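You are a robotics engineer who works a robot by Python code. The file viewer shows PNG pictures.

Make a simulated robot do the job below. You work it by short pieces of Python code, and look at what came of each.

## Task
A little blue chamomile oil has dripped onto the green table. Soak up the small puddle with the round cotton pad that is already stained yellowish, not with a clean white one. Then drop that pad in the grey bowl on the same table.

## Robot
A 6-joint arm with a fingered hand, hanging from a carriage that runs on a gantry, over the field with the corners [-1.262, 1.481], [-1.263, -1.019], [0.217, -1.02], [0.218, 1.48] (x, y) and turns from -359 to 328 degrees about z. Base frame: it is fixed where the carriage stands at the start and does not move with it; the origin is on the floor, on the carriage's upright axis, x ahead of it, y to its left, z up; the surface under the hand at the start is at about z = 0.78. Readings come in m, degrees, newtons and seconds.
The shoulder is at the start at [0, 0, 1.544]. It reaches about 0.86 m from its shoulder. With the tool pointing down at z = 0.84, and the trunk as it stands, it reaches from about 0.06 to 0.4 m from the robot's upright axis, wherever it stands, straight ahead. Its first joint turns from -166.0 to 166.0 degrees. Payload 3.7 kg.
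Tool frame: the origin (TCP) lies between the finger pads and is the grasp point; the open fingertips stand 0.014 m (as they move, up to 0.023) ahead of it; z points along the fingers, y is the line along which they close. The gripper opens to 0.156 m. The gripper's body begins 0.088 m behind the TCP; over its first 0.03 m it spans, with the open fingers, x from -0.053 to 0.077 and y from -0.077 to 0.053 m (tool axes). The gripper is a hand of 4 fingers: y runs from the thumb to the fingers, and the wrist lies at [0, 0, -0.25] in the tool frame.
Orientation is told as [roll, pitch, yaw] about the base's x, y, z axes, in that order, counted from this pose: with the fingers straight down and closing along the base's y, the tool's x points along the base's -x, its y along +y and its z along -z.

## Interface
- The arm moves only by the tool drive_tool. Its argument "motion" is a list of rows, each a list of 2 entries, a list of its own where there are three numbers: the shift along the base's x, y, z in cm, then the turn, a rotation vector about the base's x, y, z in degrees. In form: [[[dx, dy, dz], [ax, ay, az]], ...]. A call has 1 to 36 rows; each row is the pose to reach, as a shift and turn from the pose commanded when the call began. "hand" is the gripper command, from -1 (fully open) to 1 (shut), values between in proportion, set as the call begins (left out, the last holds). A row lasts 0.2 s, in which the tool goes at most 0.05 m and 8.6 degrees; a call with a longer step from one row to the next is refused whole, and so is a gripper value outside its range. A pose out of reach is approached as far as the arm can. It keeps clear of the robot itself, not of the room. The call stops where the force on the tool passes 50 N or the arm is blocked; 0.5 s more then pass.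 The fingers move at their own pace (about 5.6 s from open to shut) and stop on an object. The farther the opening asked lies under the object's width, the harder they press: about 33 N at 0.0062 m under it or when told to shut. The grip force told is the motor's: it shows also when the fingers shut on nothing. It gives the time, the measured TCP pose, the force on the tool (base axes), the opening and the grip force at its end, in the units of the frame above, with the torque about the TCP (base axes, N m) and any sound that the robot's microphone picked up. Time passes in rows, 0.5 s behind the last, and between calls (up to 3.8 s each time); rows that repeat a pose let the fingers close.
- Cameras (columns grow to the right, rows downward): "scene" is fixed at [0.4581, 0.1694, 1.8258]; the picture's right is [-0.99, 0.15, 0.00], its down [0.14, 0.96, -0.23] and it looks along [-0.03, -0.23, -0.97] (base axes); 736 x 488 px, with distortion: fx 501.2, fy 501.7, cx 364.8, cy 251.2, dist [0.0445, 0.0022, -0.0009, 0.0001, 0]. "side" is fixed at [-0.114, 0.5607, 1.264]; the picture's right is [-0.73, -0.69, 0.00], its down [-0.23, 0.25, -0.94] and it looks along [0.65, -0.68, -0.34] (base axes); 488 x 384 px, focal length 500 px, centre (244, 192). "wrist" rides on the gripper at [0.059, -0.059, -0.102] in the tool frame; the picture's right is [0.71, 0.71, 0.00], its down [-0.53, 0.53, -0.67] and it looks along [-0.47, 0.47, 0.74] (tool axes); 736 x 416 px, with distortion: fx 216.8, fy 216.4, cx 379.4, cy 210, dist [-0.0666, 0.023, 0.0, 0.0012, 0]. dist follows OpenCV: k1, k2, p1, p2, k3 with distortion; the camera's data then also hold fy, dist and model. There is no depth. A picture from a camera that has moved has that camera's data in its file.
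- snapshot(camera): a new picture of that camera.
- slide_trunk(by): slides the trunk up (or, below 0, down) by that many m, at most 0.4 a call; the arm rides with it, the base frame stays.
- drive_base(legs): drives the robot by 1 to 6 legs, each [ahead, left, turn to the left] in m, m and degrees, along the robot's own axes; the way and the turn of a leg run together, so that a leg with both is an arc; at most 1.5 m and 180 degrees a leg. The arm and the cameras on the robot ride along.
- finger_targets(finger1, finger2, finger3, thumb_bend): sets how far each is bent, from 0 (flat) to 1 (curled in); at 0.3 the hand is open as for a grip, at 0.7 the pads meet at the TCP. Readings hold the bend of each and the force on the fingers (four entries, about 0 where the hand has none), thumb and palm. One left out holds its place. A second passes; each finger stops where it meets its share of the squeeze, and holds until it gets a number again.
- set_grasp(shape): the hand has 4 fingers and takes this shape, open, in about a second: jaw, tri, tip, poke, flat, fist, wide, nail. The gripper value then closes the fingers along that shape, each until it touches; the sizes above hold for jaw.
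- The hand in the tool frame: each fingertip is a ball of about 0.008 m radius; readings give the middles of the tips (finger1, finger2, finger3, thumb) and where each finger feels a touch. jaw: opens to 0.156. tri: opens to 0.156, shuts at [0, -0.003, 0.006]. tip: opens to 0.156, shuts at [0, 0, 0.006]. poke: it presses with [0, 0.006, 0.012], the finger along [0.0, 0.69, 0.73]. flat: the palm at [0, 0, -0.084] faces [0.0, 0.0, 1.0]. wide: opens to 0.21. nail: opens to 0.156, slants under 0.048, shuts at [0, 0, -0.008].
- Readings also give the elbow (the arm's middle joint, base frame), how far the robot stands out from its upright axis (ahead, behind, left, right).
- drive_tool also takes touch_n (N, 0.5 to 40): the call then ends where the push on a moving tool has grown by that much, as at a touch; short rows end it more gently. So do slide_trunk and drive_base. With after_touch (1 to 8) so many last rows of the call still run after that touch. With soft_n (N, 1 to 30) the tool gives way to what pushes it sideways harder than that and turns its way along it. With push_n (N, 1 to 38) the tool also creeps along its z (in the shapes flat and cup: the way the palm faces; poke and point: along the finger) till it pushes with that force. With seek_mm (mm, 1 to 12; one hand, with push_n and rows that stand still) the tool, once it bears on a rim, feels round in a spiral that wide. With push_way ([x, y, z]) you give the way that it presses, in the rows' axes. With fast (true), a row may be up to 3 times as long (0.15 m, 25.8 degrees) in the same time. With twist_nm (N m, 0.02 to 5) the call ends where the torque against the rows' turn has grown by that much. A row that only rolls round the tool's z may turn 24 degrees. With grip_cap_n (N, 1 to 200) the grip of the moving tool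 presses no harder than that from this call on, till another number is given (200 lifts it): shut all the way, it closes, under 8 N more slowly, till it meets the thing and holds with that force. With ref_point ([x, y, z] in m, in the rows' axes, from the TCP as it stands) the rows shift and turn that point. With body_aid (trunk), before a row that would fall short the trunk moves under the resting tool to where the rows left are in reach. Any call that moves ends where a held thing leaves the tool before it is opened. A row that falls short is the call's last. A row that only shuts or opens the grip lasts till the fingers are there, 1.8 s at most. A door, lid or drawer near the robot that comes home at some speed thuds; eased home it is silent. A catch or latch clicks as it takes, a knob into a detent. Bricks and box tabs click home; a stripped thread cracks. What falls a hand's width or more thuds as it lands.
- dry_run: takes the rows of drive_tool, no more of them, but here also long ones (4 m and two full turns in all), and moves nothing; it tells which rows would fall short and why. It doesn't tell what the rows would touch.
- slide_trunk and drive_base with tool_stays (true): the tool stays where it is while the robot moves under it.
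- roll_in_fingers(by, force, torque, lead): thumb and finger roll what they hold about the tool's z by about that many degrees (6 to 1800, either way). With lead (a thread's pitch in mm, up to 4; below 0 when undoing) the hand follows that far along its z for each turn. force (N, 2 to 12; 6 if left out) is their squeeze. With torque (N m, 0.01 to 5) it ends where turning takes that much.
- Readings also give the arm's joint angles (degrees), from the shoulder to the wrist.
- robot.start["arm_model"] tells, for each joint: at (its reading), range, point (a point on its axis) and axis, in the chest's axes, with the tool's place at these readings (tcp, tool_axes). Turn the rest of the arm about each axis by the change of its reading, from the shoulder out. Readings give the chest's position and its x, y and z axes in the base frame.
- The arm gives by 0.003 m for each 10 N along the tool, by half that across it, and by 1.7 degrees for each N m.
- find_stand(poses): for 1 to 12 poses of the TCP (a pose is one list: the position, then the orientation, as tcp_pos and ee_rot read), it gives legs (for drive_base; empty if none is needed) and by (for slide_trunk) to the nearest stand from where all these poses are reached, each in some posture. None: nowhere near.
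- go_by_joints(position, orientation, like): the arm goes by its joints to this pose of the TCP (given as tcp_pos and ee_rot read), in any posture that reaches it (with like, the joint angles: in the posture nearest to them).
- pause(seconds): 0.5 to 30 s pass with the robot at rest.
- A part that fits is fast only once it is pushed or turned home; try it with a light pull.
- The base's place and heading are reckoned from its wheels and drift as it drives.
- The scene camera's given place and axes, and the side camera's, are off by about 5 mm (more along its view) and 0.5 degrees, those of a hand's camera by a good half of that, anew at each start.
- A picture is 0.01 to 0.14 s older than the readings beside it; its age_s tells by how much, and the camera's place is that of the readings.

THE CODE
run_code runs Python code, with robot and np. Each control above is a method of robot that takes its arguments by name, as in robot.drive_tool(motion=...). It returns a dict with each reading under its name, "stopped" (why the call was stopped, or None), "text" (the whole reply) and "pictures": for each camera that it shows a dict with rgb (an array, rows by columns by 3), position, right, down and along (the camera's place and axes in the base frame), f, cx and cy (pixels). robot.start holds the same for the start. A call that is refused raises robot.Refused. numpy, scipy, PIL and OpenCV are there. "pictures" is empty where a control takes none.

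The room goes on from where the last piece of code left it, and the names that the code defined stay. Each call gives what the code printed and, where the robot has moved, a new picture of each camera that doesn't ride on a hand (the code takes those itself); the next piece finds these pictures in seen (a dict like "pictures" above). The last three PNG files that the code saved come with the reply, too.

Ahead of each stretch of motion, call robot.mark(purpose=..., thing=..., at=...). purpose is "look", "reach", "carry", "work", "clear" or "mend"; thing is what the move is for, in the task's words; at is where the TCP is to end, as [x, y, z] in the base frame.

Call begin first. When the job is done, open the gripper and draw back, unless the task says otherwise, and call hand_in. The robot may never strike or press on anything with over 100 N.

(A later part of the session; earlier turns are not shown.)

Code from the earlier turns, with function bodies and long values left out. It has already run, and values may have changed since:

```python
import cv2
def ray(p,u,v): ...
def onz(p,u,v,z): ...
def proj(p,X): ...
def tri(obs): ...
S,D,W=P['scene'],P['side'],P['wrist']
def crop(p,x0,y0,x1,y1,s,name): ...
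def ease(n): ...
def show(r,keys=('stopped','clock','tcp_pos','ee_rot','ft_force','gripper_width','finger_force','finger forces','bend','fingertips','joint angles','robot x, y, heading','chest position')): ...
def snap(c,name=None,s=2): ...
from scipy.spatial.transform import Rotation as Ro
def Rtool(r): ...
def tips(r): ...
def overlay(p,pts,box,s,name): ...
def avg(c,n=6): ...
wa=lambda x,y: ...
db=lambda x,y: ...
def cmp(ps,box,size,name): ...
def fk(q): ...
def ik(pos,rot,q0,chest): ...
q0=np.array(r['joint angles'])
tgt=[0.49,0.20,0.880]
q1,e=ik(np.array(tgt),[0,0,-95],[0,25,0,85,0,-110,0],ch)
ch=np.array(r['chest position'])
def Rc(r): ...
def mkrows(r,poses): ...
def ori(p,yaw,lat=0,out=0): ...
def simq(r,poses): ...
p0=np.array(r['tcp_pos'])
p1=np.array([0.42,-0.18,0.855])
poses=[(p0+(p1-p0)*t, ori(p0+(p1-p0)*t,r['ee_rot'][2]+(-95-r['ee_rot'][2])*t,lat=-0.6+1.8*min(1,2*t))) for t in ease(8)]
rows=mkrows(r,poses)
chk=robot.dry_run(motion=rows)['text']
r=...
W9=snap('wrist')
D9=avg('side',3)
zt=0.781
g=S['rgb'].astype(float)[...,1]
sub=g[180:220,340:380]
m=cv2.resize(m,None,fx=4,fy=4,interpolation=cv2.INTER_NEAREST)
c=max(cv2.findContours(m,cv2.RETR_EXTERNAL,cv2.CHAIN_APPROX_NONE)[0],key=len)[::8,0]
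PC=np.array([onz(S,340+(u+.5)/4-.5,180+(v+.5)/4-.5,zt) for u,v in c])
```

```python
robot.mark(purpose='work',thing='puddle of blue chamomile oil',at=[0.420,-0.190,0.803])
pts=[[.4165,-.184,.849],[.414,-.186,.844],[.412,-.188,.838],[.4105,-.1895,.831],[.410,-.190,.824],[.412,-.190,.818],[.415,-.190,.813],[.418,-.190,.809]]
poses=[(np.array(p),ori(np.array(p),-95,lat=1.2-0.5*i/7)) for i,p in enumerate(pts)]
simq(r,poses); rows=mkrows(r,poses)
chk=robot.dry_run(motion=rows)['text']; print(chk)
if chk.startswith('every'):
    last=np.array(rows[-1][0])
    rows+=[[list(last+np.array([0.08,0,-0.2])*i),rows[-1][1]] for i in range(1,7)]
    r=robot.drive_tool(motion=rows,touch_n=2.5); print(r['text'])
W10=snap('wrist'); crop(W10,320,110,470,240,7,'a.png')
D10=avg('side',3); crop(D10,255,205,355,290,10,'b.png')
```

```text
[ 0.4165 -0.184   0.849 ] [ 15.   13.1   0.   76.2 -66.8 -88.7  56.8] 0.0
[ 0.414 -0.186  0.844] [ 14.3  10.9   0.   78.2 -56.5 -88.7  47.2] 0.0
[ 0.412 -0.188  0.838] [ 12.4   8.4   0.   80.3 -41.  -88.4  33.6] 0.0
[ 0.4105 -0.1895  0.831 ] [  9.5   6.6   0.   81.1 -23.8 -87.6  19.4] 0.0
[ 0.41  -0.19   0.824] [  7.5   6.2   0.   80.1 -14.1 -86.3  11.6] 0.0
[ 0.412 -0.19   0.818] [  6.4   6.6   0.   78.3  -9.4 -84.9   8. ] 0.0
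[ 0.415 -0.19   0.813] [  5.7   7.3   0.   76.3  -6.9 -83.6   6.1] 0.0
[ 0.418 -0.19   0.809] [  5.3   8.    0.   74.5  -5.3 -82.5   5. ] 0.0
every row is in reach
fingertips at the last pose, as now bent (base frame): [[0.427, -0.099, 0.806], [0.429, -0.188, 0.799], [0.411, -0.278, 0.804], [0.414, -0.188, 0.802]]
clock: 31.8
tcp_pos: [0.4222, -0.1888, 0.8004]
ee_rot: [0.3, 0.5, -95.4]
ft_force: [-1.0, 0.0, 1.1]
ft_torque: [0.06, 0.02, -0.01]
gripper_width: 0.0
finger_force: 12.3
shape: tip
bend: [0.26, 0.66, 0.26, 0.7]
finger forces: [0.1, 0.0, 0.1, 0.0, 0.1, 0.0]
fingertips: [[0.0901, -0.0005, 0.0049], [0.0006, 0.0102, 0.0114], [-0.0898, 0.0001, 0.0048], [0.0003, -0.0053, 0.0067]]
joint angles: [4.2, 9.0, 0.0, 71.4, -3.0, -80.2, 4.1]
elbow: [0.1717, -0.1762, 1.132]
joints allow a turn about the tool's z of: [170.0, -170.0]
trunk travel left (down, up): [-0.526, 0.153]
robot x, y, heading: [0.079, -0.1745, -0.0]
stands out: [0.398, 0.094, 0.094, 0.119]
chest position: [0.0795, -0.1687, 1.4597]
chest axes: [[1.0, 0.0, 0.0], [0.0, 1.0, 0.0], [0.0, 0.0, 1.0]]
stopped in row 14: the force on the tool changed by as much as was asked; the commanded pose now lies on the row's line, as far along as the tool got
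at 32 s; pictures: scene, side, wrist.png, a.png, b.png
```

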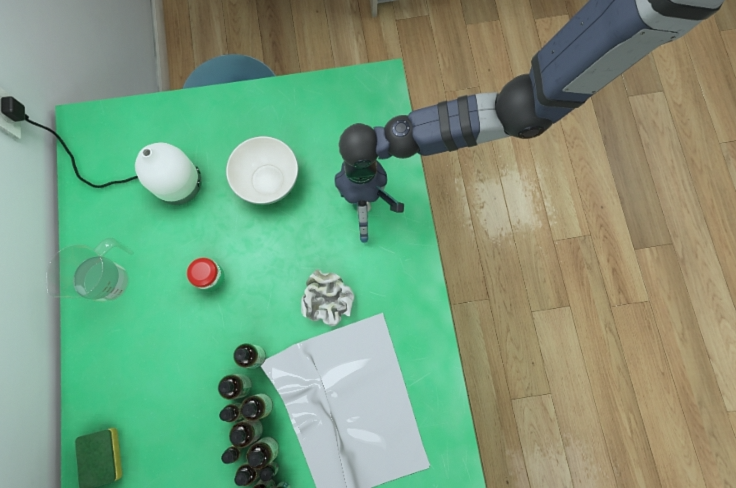

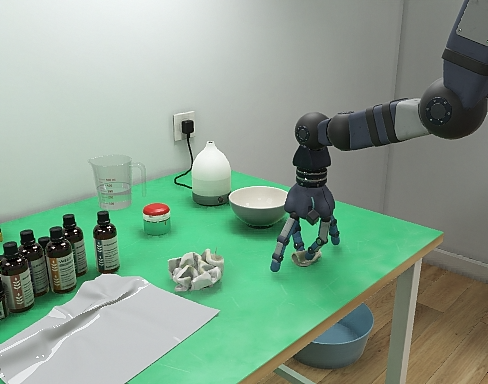

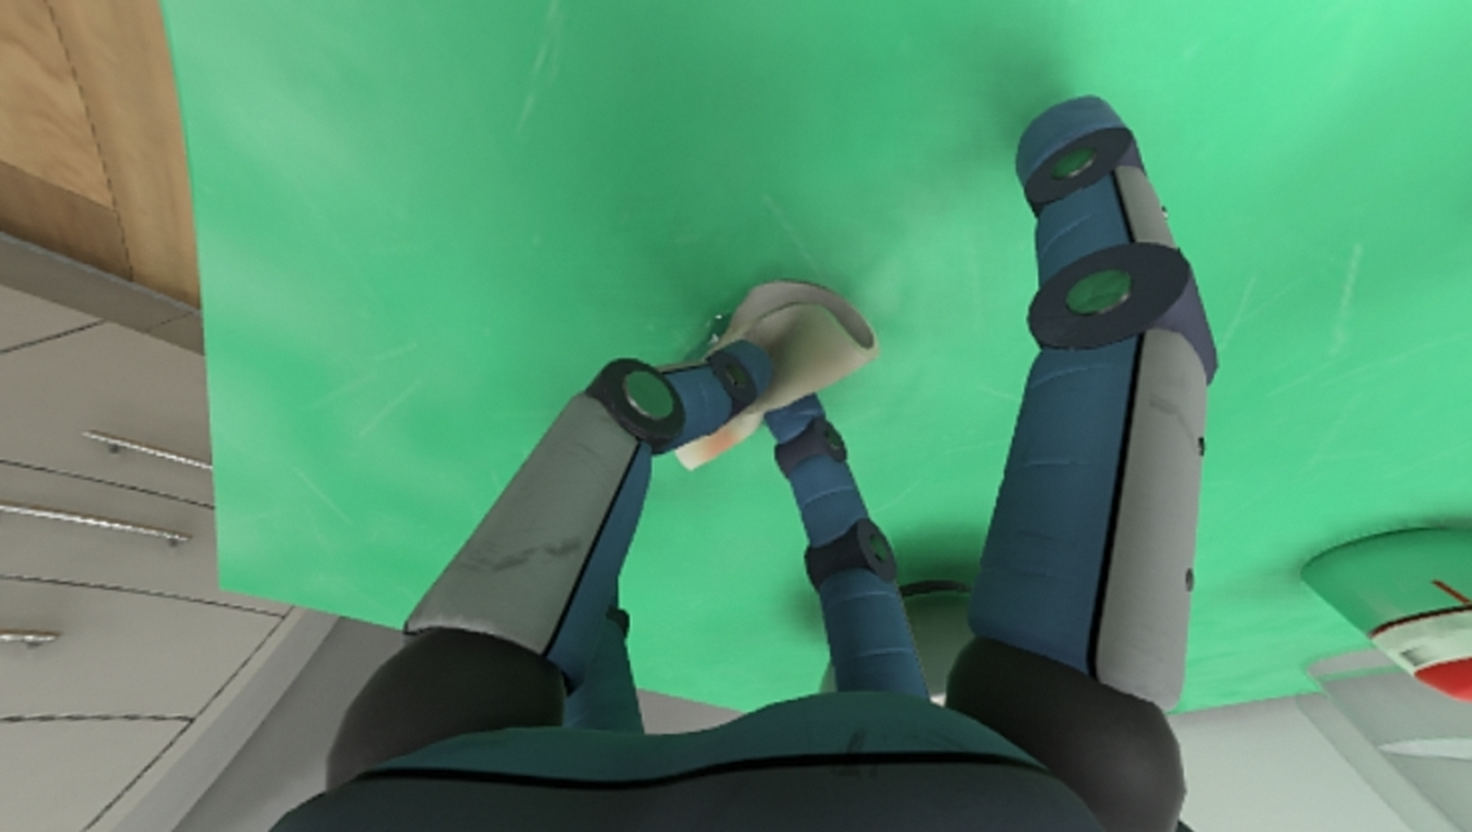

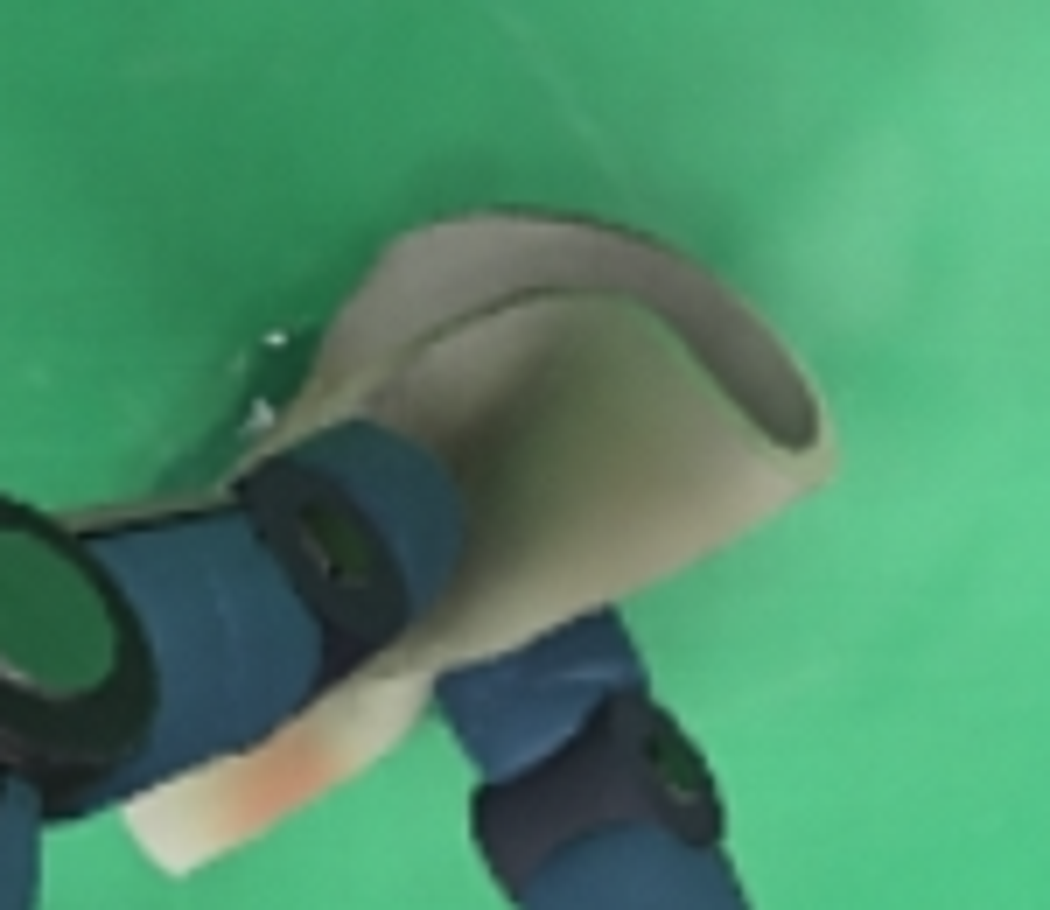

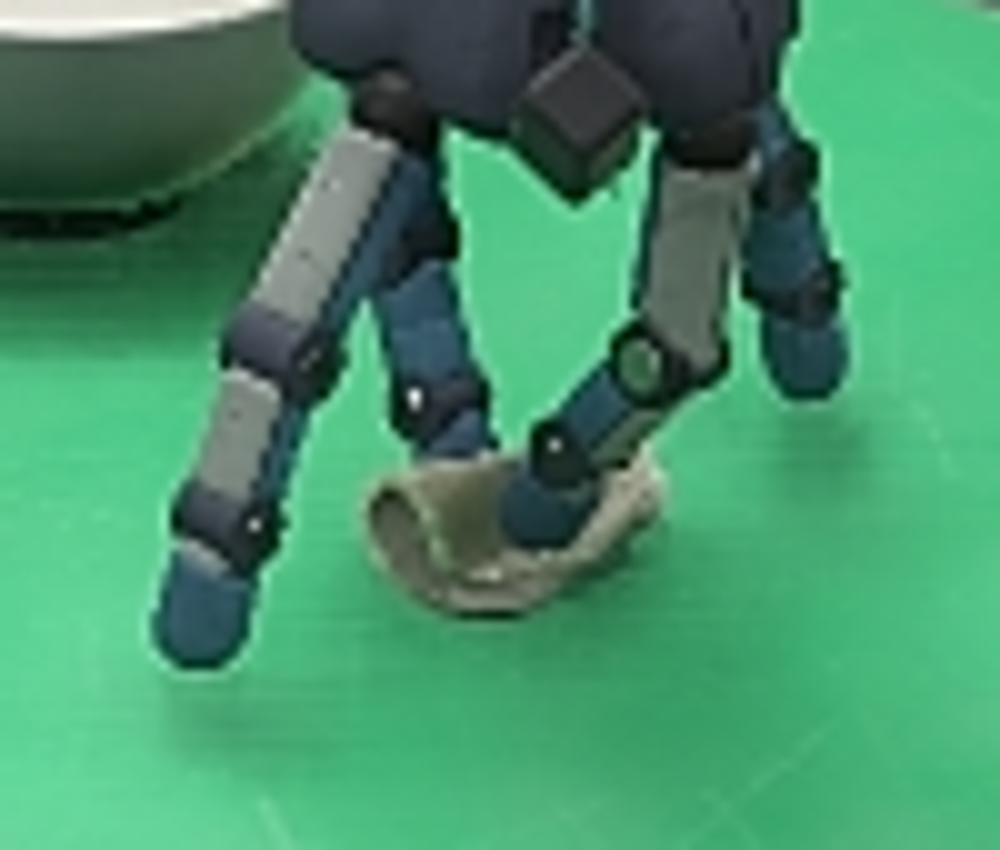

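```python
robot.mark(purpose='work',thing='puddle of blue chamomile oil',at=r['tcp_pos'])
r=robot.pause(seconds=3); show(r)
W11=avg('wrist',3); D11=avg('side',3)
PC2=PC+[0.006,0.002,0]
overlay(W11,PC2,(320,110,470,240),7,'c.png')
cmp([D10,D11],(275,230,335,280),(720,600),'b.png')
cmp([W10,W11],(325,125,445,240),(720,690),'a.png')
```

```text
{'stopped': None, 'clock': 34.8, 'tcp_pos': [0.4244, -0.1873, 0.8004], 'ee_rot': [0.2, 0.4, -95.3], 'ft_force': [-0.1, 0.1, 0.0], 'gripper_width': 0.0, 'finger_force': 11.3, 'finger forces': [0.0, 0.0, 0.0, 0.1, 0.1, 0.0], 'bend': [0.26, 0.66, 0.26, 0.7], 'fingertips': [[0.0901, -0.0005, 0.0049], [0.0006, 0.0102, 0.0114], [-0.0898, 0.0001, 0.0048], [0.0003, -0.0053, 0.0067]], 'joint angles': [4.0, 8.8, 0.0, 71.7, -3.1, -80.3, 4.3], 'robot x, y, heading': [0.079, -0.1745, -0.0], 'chest position': [0.0795, -0.1687, 1.4598]}
at 35 s; pictures: scene, side, c.png, b.png, a.png
```

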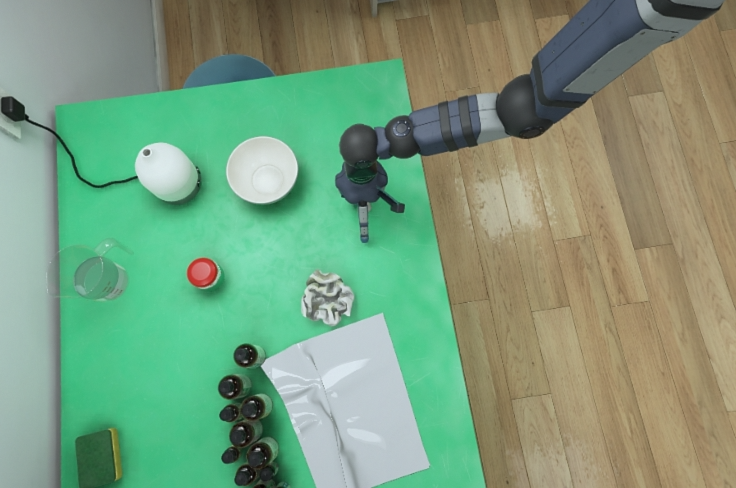

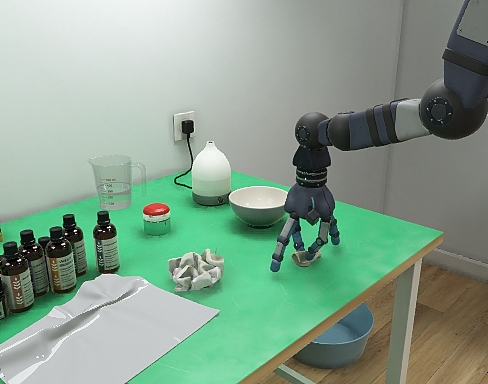

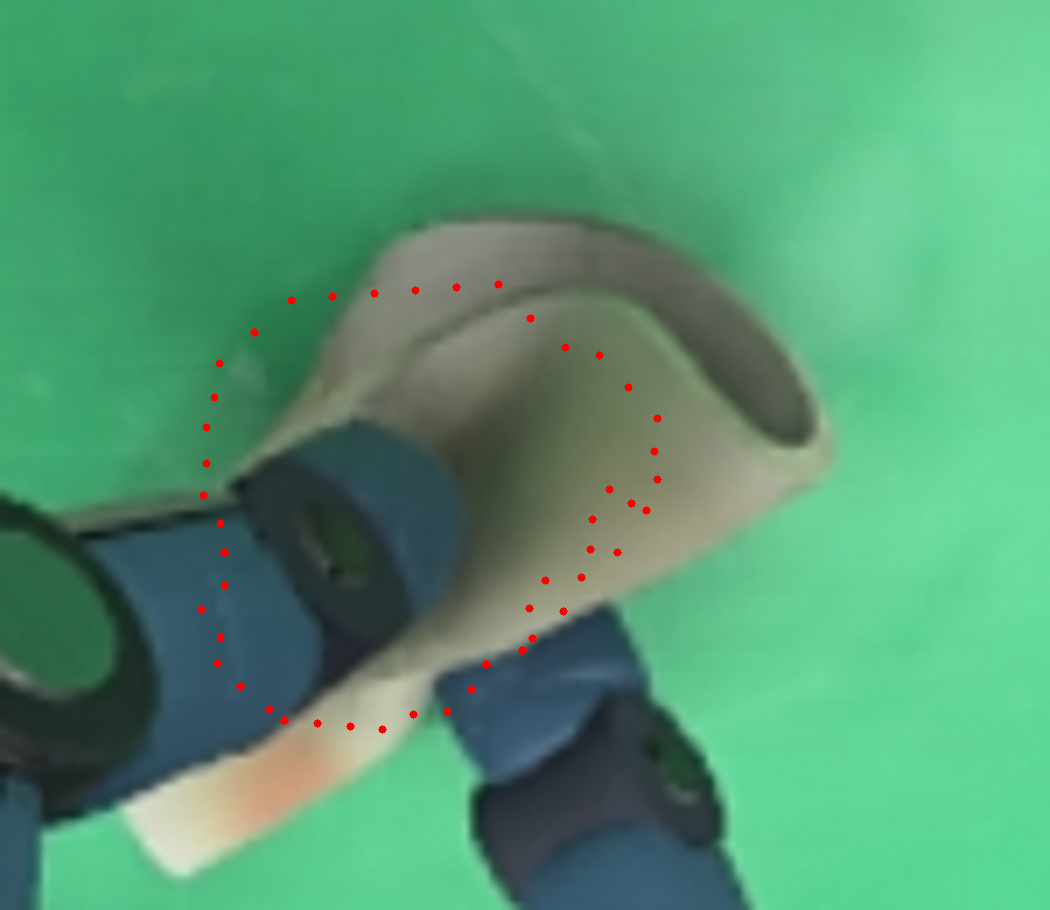

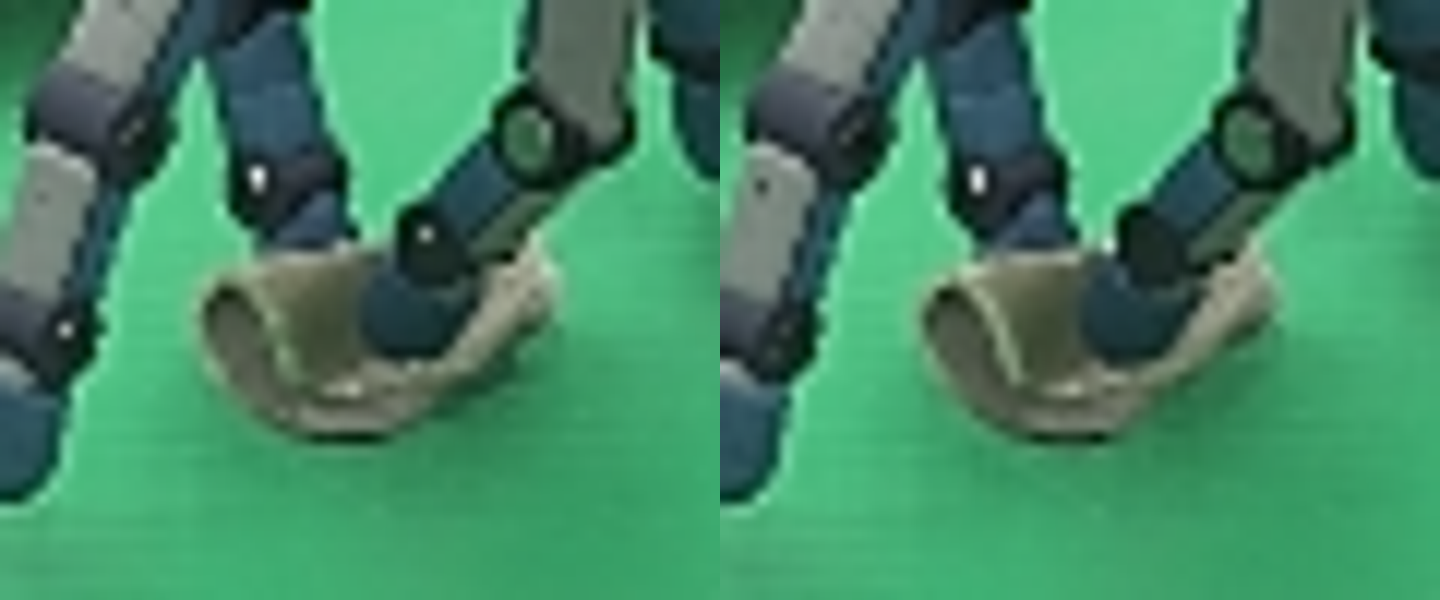

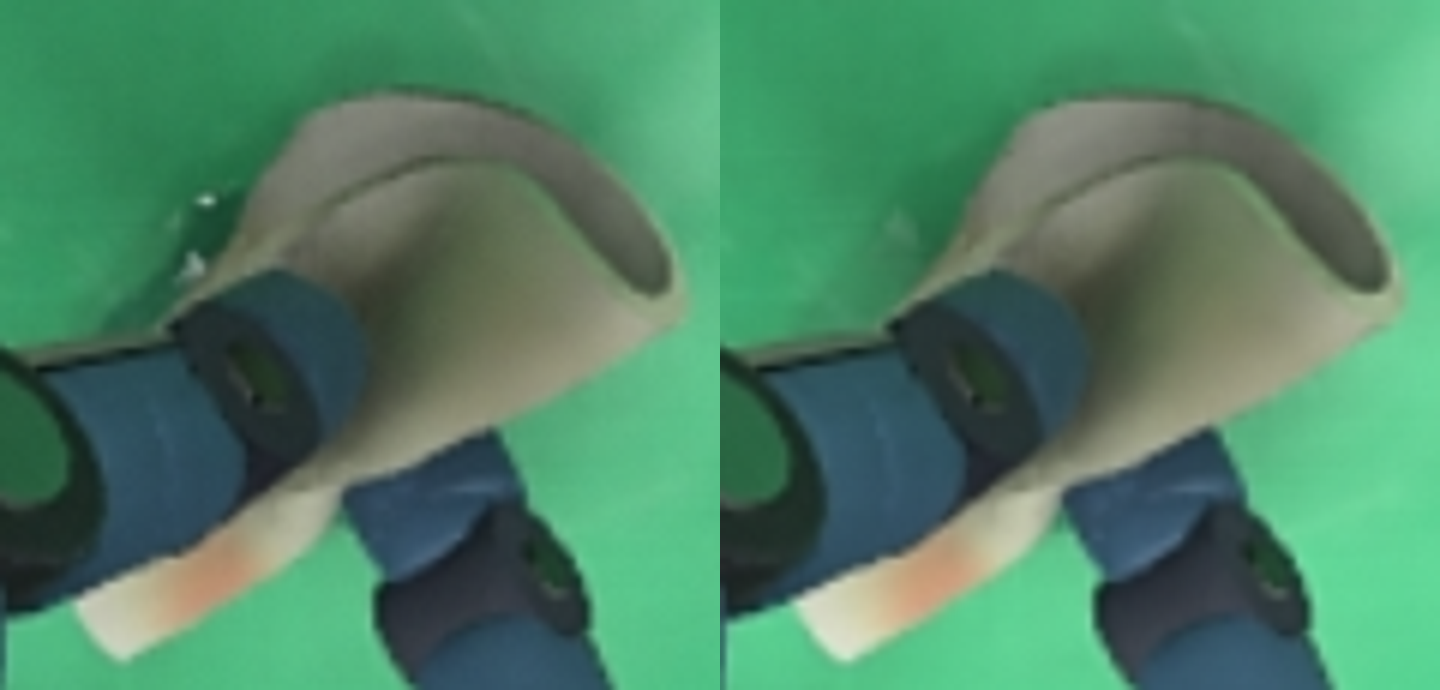

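```python
from scipy.interpolate import CubicSpline
def spline(pts,n,e=True):
    pts=np.array(pts,float); s=np.r_[0,np.cumsum(np.linalg.norm(np.diff(pts,axis=0),axis=1))]
    return CubicSpline(s/s[-1],pts,bc_type='natural')(ease(n) if e else np.arange(1,n+1)/n)
robot.mark(purpose='work',thing='puddle of blue chamomile oil',at=[0.450,-0.178,0.800])
p0=np.array(r['tcp_pos'])
path=spline([p0[:2],[.418,-.197],[.421,-.209],[.433,-.216],[.443,-.209],[.446,-.195],[.450,-.178]],24,False)
rows=[[[float((x-p0[0])*100),float((y-p0[1])*100),0],[0,0,0]] for x,y in path]
print(robot.dry_run(motion=rows)['text'])
r=robot.drive_tool(motion=rows,push_n=2); show(r)
W12=avg('wrist',2); crop(W12,290,80,470,240,6,'a.png')
if not r['stopped']:
    robot.mark(purpose='carry',thing='stained cotton pad',at=[0.475,-0.205,0.86])
    p0=np.array(r['tcp_pos'])
    path=spline([p0,p0+[0.006,-0.004,0.028],[.475,-.205,.86]],6)
    poses=[(p,ori(p,-95.3,lat=0.7,out=8*t)) for p,t in zip(path,ease(6))]
    simq(r,poses); rows=mkrows(r,poses)
    chk=robot.dry_run(motion=rows)['text']; print(chk)
    if chk.startswith('every'):
        r=robot.drive_tool(motion=rows); show(r)
W13=avg('wrist',4); crop(W13,250,20,490,240,5,'c.png')
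D13=avg('side',4); crop(D13,245,185,355,290,9,'b.png')
```

```text
every row is in reach
fingertips at the last pose, as now bent (base frame): [[0.457, -0.089, 0.796], [0.458, -0.179, 0.789], [0.44, -0.268, 0.795], [0.443, -0.178, 0.793]]
{'stopped': None, 'clock': 40.0, 'tcp_pos': [0.4489, -0.1786, 0.8011], 'ee_rot': [0.2, 0.5, -95.4], 'ft_force': [-0.3, -1.2, 0.0], 'gripper_width': 0.0, 'finger_force': 11.6, 'finger forces': [0.0, 0.2, 0.0, 0.0, 0.1, 0.0], 'bend': [0.26, 0.66, 0.26, 0.7], 'fingertips': [[0.0901, -0.0005, 0.0049], [0.0006, 0.0102, 0.0114], [-0.0898, 0.0001, 0.0048], [0.0003, -0.0053, 0.0067]], 'joint angles': [2.2, 13.8, 0.0, 64.7, -2.3, -78.2, 5.4], 'robot x, y, heading': [0.079, -0.1745, -0.0], 'chest position': [0.0795, -0.1687, 1.4597]}
[ 0.4503 -0.1792  0.8099] [  2.9  13.2   0.   67.6  -4.  -79.8   6.4] 0.0
[ 0.4528 -0.1808  0.8223] [  3.4  11.9   0.   72.1  -5.2 -81.6   7.1] 0.0
[ 0.4574 -0.185   0.835 ] [  4.4  11.    0.   76.1  -6.8 -83.    7.7] 0.0
[ 0.4638 -0.1921  0.8459] [  5.7  10.6   0.   78.8  -8.3 -83.7   8. ] 0.0
[ 0.4703 -0.1995  0.8544] [  6.9  10.6   0.   80.5  -9.4 -84.    7.9] 0.0
[ 0.475 -0.205  0.86 ] [  7.8  10.7   0.   81.4 -10.1 -84.1   7.7] 0.0
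every row is in reach
fingertips at the last pose, as now bent (base frame): [[0.483, -0.115, 0.855], [0.486, -0.205, 0.849], [0.467, -0.294, 0.853], [0.47, -0.204, 0.851]]
{'stopped': None, 'clock': 41.7, 'tcp_pos': [0.4749, -0.205, 0.8586], 'ee_rot': [7.9, 0.7, -95.2], 'ft_force': [-0.6, 0.1, 0.1], 'gripper_width': 0.0, 'finger_force': 12.1, 'finger forces': [0.0, 0.0, 0.0, 0.1, 0.0, 0.1], 'bend': [0.26, 0.66, 0.26, 0.7], 'fingertips': [[0.0901, -0.0005, 0.0049], [0.0014, 0.0114, 0.0104], [-0.0898, 0.0001, 0.0048], [0.0003, -0.0053, 0.0067]], 'joint angles': [7.8, 10.8, 0.0, 81.2, -10.4, -84.0, 7.9], 'robot x, y, heading': [0.0789, -0.1745, -0.0], 'chest position': [0.0793, -0.1686, 1.4598]}
at 42 s; pictures: scene, side, a.png, c.png, b.png
```

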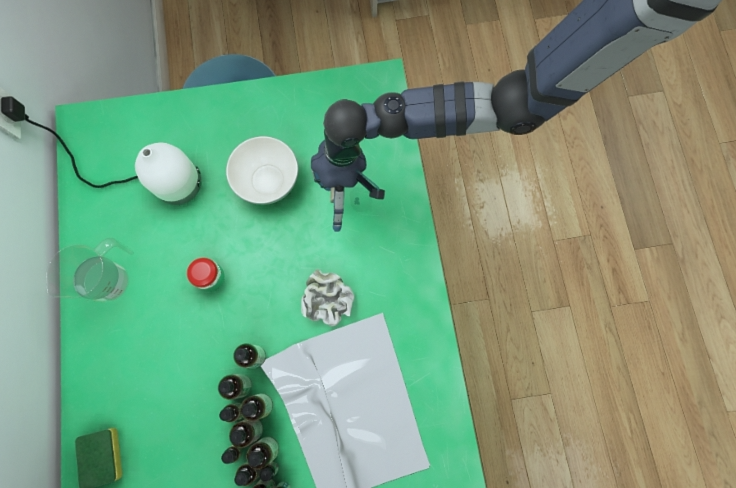

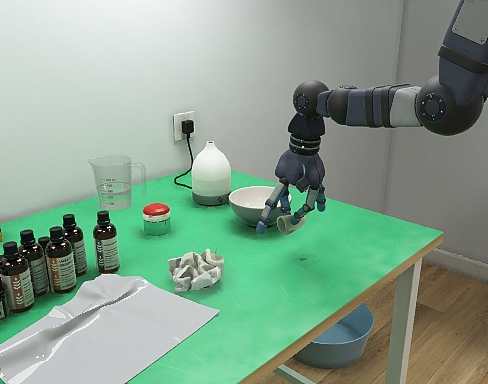

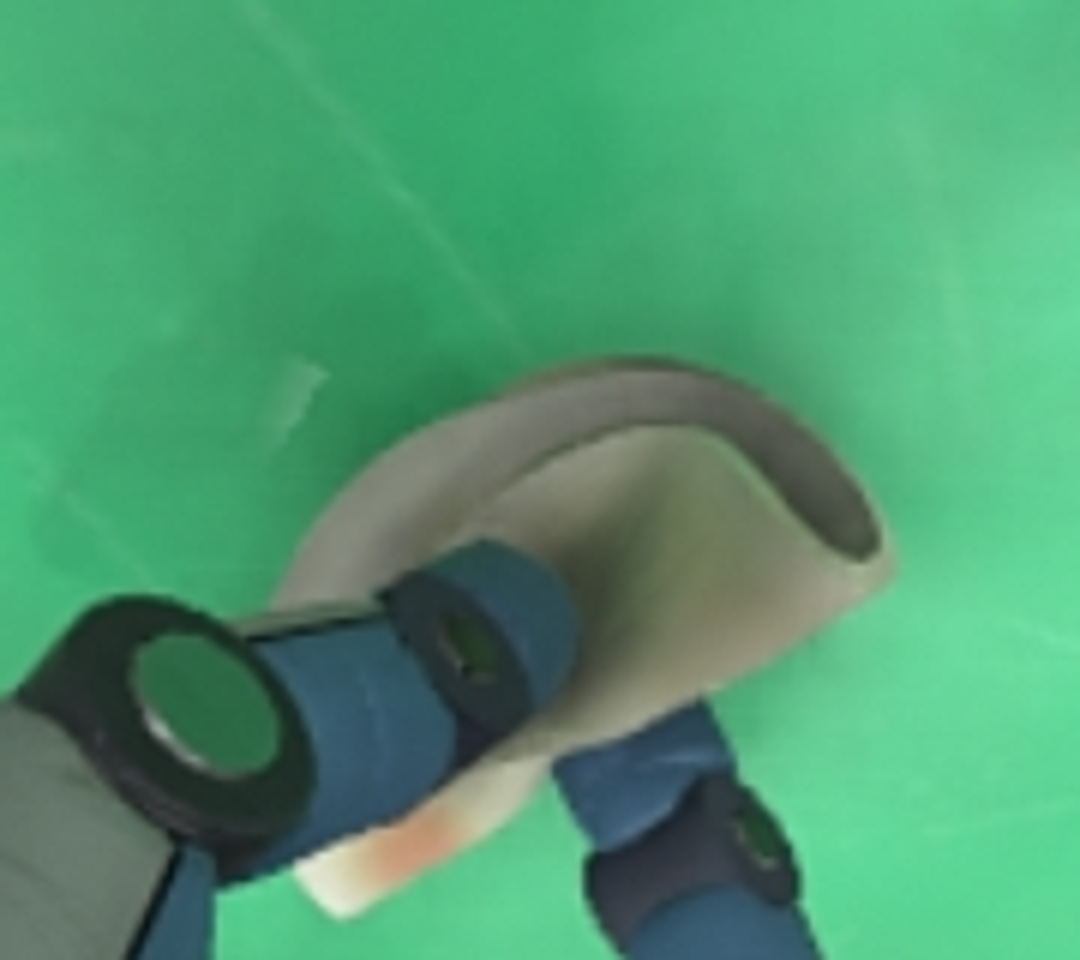

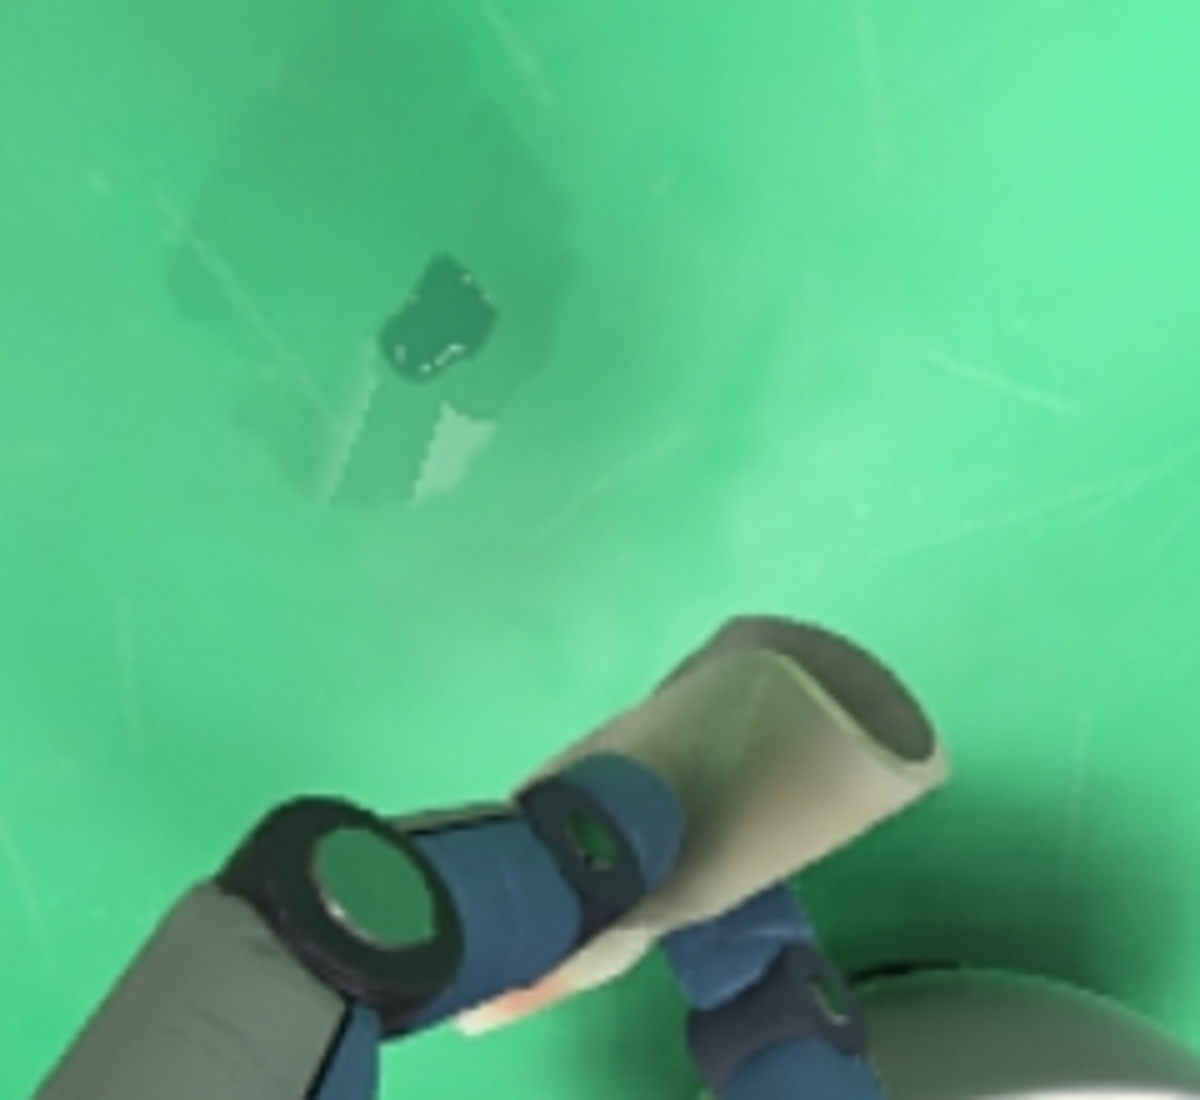

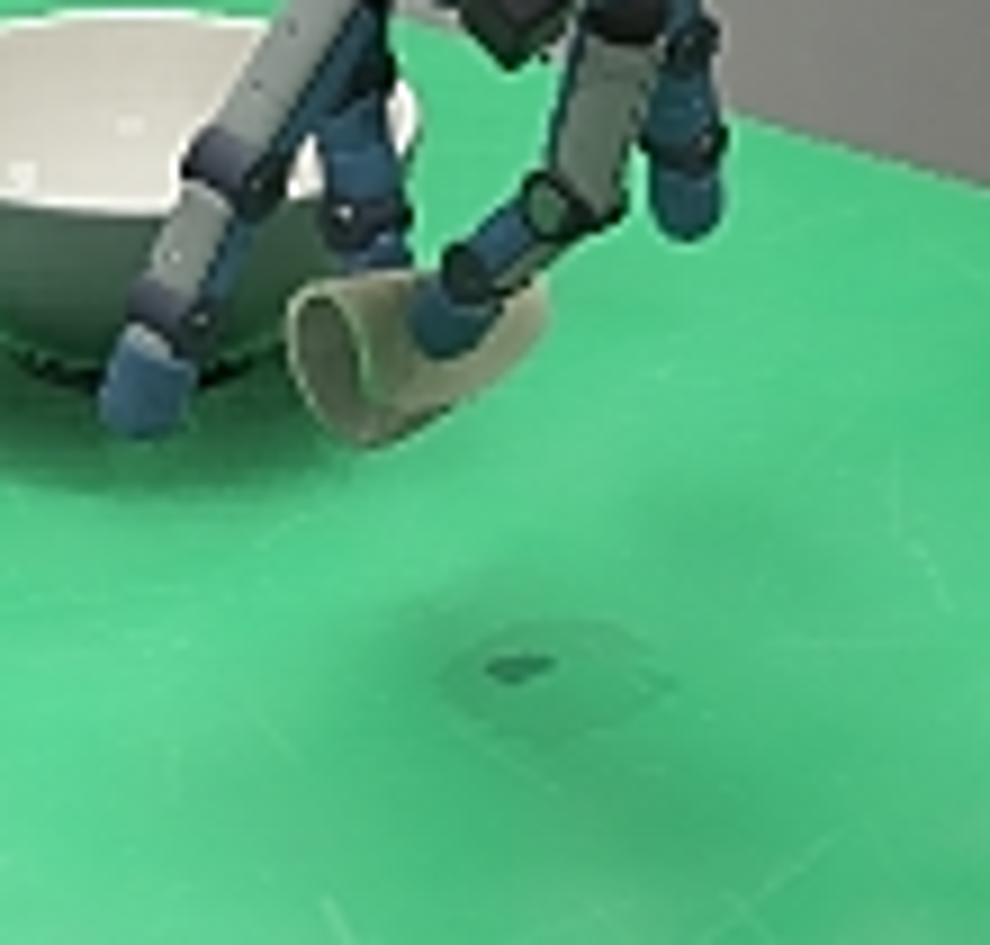

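```python
wc=lambda x,y:(250+x/5-.5,20+y/5-.5)
DR=np.array([onz(W13,*wc(x,y),zt) for x,y in [(440,255),(497,315),(470,358),(420,383),(380,340),(405,300)]]); print(DR,DR.mean(0))
FILM=np.array([onz(W13,*wc(x,y),zt) for x,y in [(260,90),(450,40),(570,220),(560,350),(470,490),(330,500),(235,410),(170,280)]]); print(FILM)
dc=DR.mean(0)
tg=np.array([dc[0]+0.012,dc[1]+0.001,0.8075])
robot.mark(purpose='work',thing='last drop of the puddle',at=[float(x) for x in tg])
p0=np.array(r['tcp_pos'])
path=spline([p0,tg+[0.008,-0.005,0.034],tg+[-0.001,0,0.016],tg],8)
poses=[(p,ori(p,-95.3,lat=0.7,out=8*max(0,1-1.3*t))) for p,t in zip(path,ease(8))]
rows=mkrows(r,poses); chk=robot.dry_run(motion=rows)['text']; print(chk)
if chk.startswith('every'):
    r=robot.drive_tool(motion=rows); show(r)
    W14=avg('wrist',2)
    r=robot.pause(seconds=4); show(r)
    W15=avg('wrist',3)
    cmp([W14,W15],(315,115,455,240),(700,625),'a.png')
    overlay(W15,DR,(300,90,470,240),6,'c.png')
    D15=avg('side',3); crop(D15,255,205,355,290,10,'b.png')
```

```text
[[ 0.4264 -0.179   0.781 ]
 [ 0.4369 -0.1805  0.781 ]
 [ 0.4371 -0.1877  0.781 ]
 [ 0.4332 -0.195   0.781 ]
 [ 0.4256 -0.1934  0.781 ]
 [ 0.4256 -0.1867  0.781 ]] [ 0.4308 -0.187   0.781 ]
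[[ 0.3991 -0.1771  0.781 ]
 [ 0.4146 -0.1584  0.781 ]
 [ 0.4378 -0.1647  0.781 ]
 [ 0.4468 -0.1788  0.781 ]
 [ 0.448  -0.2041  0.781 ]
 [ 0.4314 -0.2184  0.781 ]
 [ 0.4136 -0.2144  0.781 ]
 [ 0.3991 -0.2037  0.781 ]]
every row is in reach
fingertips at the last pose, as now bent (base frame): [[0.45, -0.096, 0.804], [0.453, -0.186, 0.797], [0.434, -0.275, 0.802], [0.437, -0.185, 0.801]]
{'stopped': None, 'clock': 43.6, 'tcp_pos': [0.4437, -0.1868, 0.8079], 'ee_rot': [0.0, 0.9, -95.3], 'ft_force': [0.0, 0.4, 0.8], 'gripper_width': 0.0, 'finger_force': 12.2, 'finger forces': [0.0, 0.0, 0.0, 0.0, 0.0, 0.0], 'bend': [0.26, 0.66, 0.26, 0.7], 'fingertips': [[0.0901, -0.0005, 0.0049], [0.0014, 0.0114, 0.0104], [-0.0898, 0.0001, 0.0048], [0.0003, -0.0053, 0.0067]], 'joint angles': [4.2, 12.5, 0.0, 68.3, -4.8, -80.8, 5.9], 'robot x, y, heading': [0.079, -0.1745, -0.0], 'chest position': [0.0795, -0.1687, 1.4598]}
{'stopped': None, 'clock': 47.6, 'tcp_pos': [0.4434, -0.1867, 0.8081], 'ee_rot': [0.1, 0.9, -95.3], 'ft_force': [0.6, 0.4, 0.1], 'gripper_width': 0.0, 'finger_force': 12.1, 'finger forces': [0.1, 0.1, 0.0, 0.0, 0.0, 0.1], 'bend': [0.26, 0.66, 0.26, 0.7], 'fingertips': [[0.0901, -0.0005, 0.0049], [0.0014, 0.0114, 0.0104], [-0.0898, 0.0001, 0.0048], [0.0003, -0.0053, 0.0067]], 'joint angles': [4.2, 12.4, 0.0, 68.5, -4.8, -80.9, 5.8], 'robot x, y, heading': [0.079, -0.1745, -0.0], 'chest position': [0.0795, -0.1687, 1.4598]}
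at 48 s; pictures: scene, side, a.png, c.png, b.png
```

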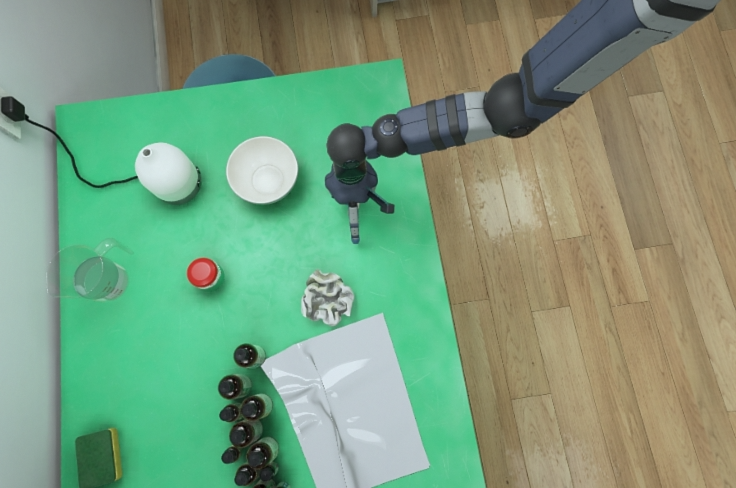

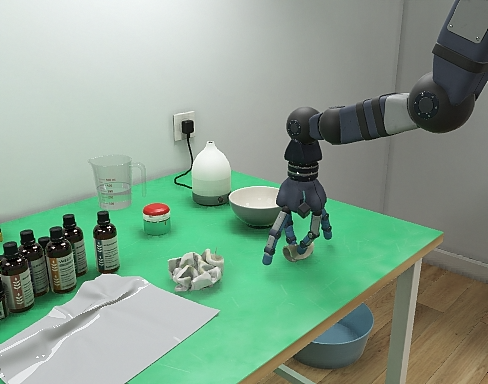

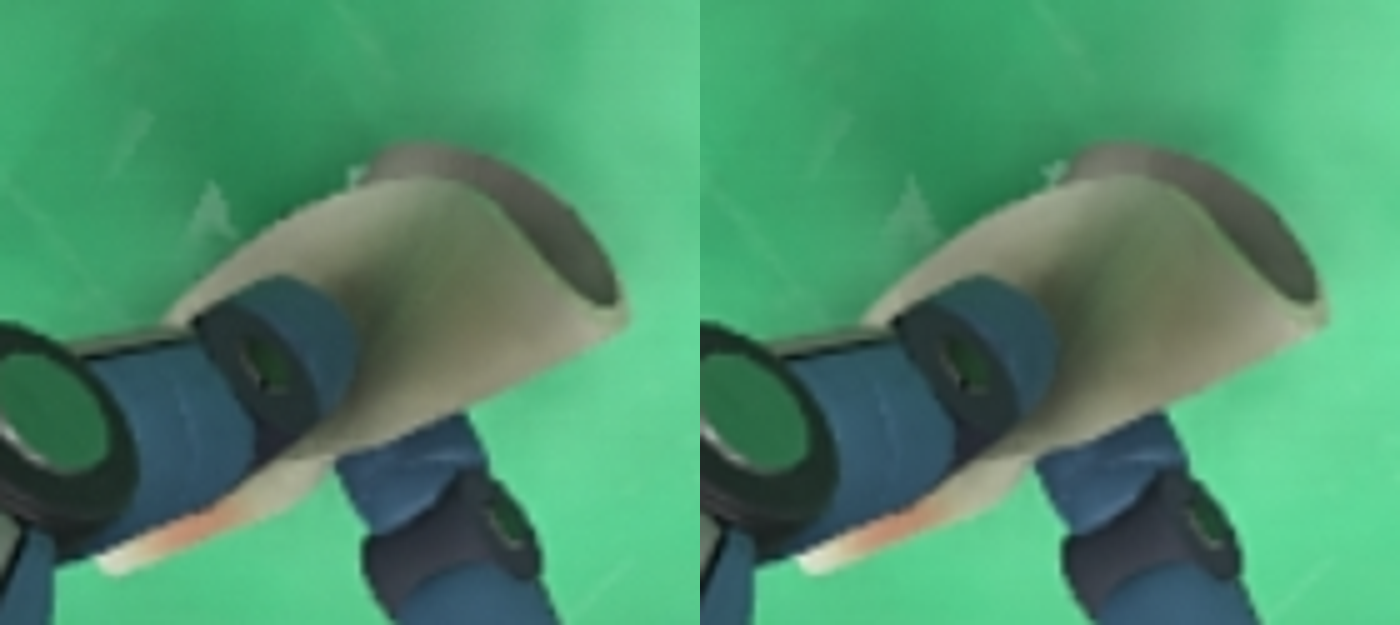

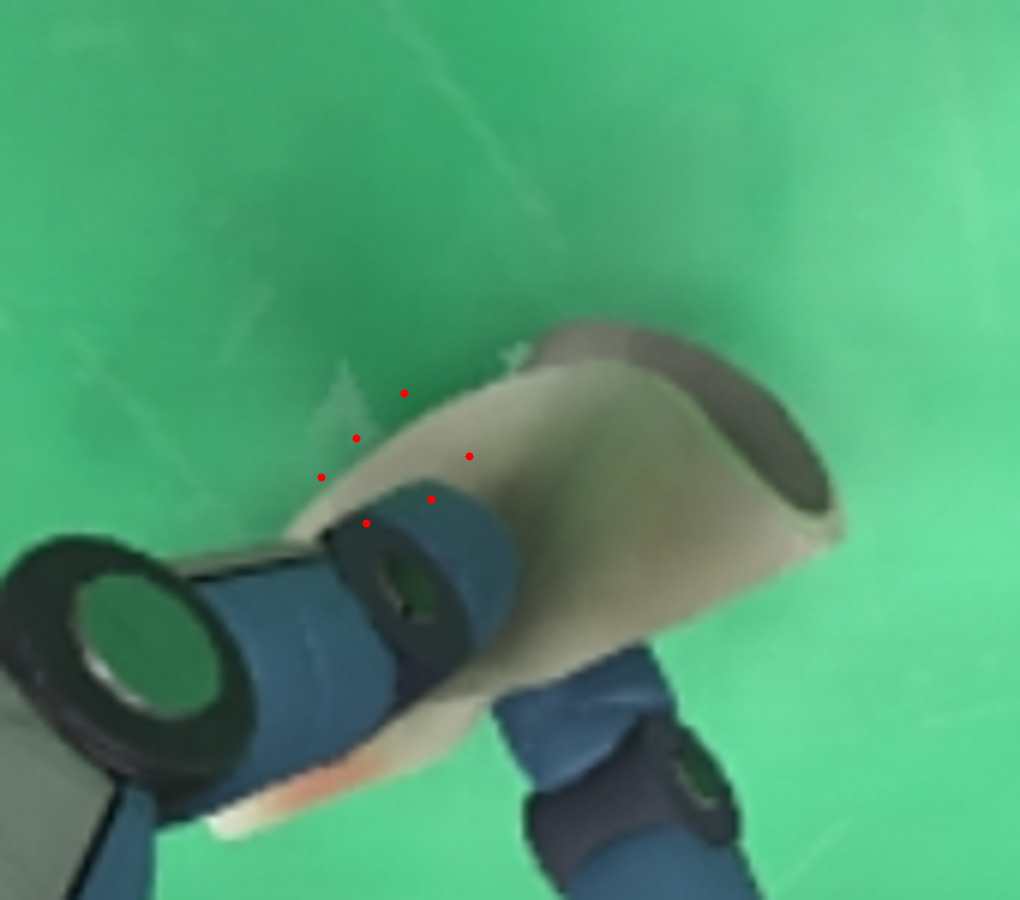

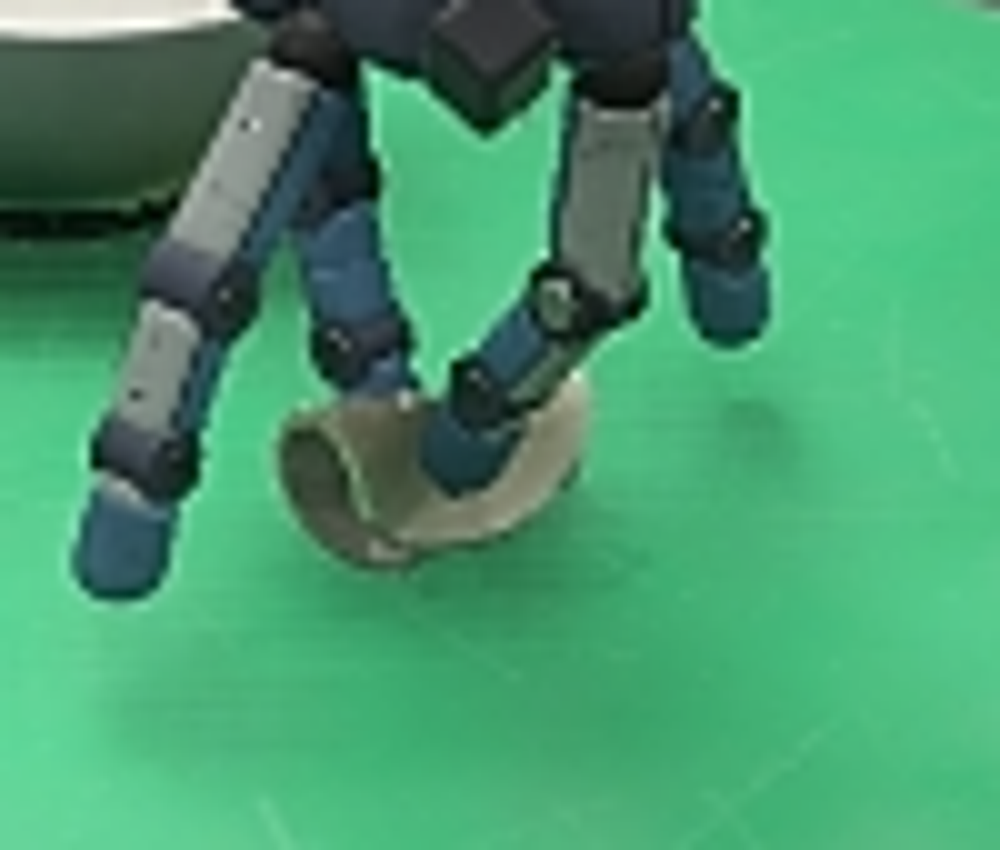

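```python
tg=np.array([0.485,-0.207,0.878])
robot.mark(purpose='carry',thing='stained cotton pad',at=[float(x) for x in tg])
p0=np.array(r['tcp_pos'])
path=spline([p0,p0+[0.007,-0.003,0.02],tg],7)
poses=[(p,ori(p,-95.3-3*t,lat=0.9,out=12*t)) for p,t in zip(path,ease(7))]
simq(r,poses); rows=mkrows(r,poses); chk=robot.dry_run(motion=rows)['text']; print(chk)
if chk.startswith('every'):
    r=robot.drive_tool(motion=rows); show(r)
W16=avg('wrist',4); crop(W16,230,0,490,240,5,'c.png')
D16=avg('side',4); crop(D16,235,175,355,290,8,'b.png')
S16=avg('scene',4); cmp([S,S16],(325,165,395,235),(700,700),'a.png')
```

```text
[ 0.4459 -0.1878  0.8161] [  4.9  11.9   0.   70.7  -6.3 -81.4   6.9] 0.0
[ 0.45   -0.1895  0.8273] [  5.4  10.8   0.   74.6  -7.8 -82.5   8.3] 0.0
[ 0.4562 -0.1924  0.8397] [  6.2  10.    0.   78.3  -9.7 -83.4  10. ] 0.0
[ 0.464  -0.1963  0.8518] [  7.1   9.6   0.   81.4 -11.7 -83.8  11.7] 0.0
[ 0.4723 -0.2005  0.8628] [  8.    9.4   0.   83.7 -13.4 -83.9  13.1] 0.0
[ 0.4797 -0.2043  0.8718] [  8.7   9.4   0.   85.3 -14.5 -83.8  14. ] 0.0
[ 0.485 -0.207  0.878] [  9.1   9.5   0.   86.3 -15.1 -83.7  14.5] 0.0
every row is in reach
fingertips at the last pose, as now bent (base frame): [[0.498, -0.117, 0.875], [0.497, -0.207, 0.869], [0.472, -0.295, 0.871], [0.481, -0.205, 0.87]]
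{'stopped': None, 'clock': 49.4, 'tcp_pos': [0.4844, -0.206, 0.8772], 'ee_rot': [11.9, 1.2, -98.3], 'ft_force': [0.6, -0.7, -0.2], 'gripper_width': 0.0, 'finger_force': 11.9, 'finger forces': [0.1, 0.1, 0.0, 0.1, 0.0, 0.0], 'bend': [0.26, 0.66, 0.26, 0.7], 'fingertips': [[0.0901, -0.0005, 0.0049], [0.0014, 0.0114, 0.0104], [-0.0898, 0.0001, 0.0048], [-0.0005, -0.0044, 0.0074]], 'joint angles': [7.9, 9.1, 0.0, 87.1, -11.3, -84.1, 11.8], 'robot x, y, heading': [0.079, -0.1745, -0.0], 'chest position': [0.0796, -0.1686, 1.4598]}
at 49 s; pictures: scene, side, c.png, b.png, a.png
```

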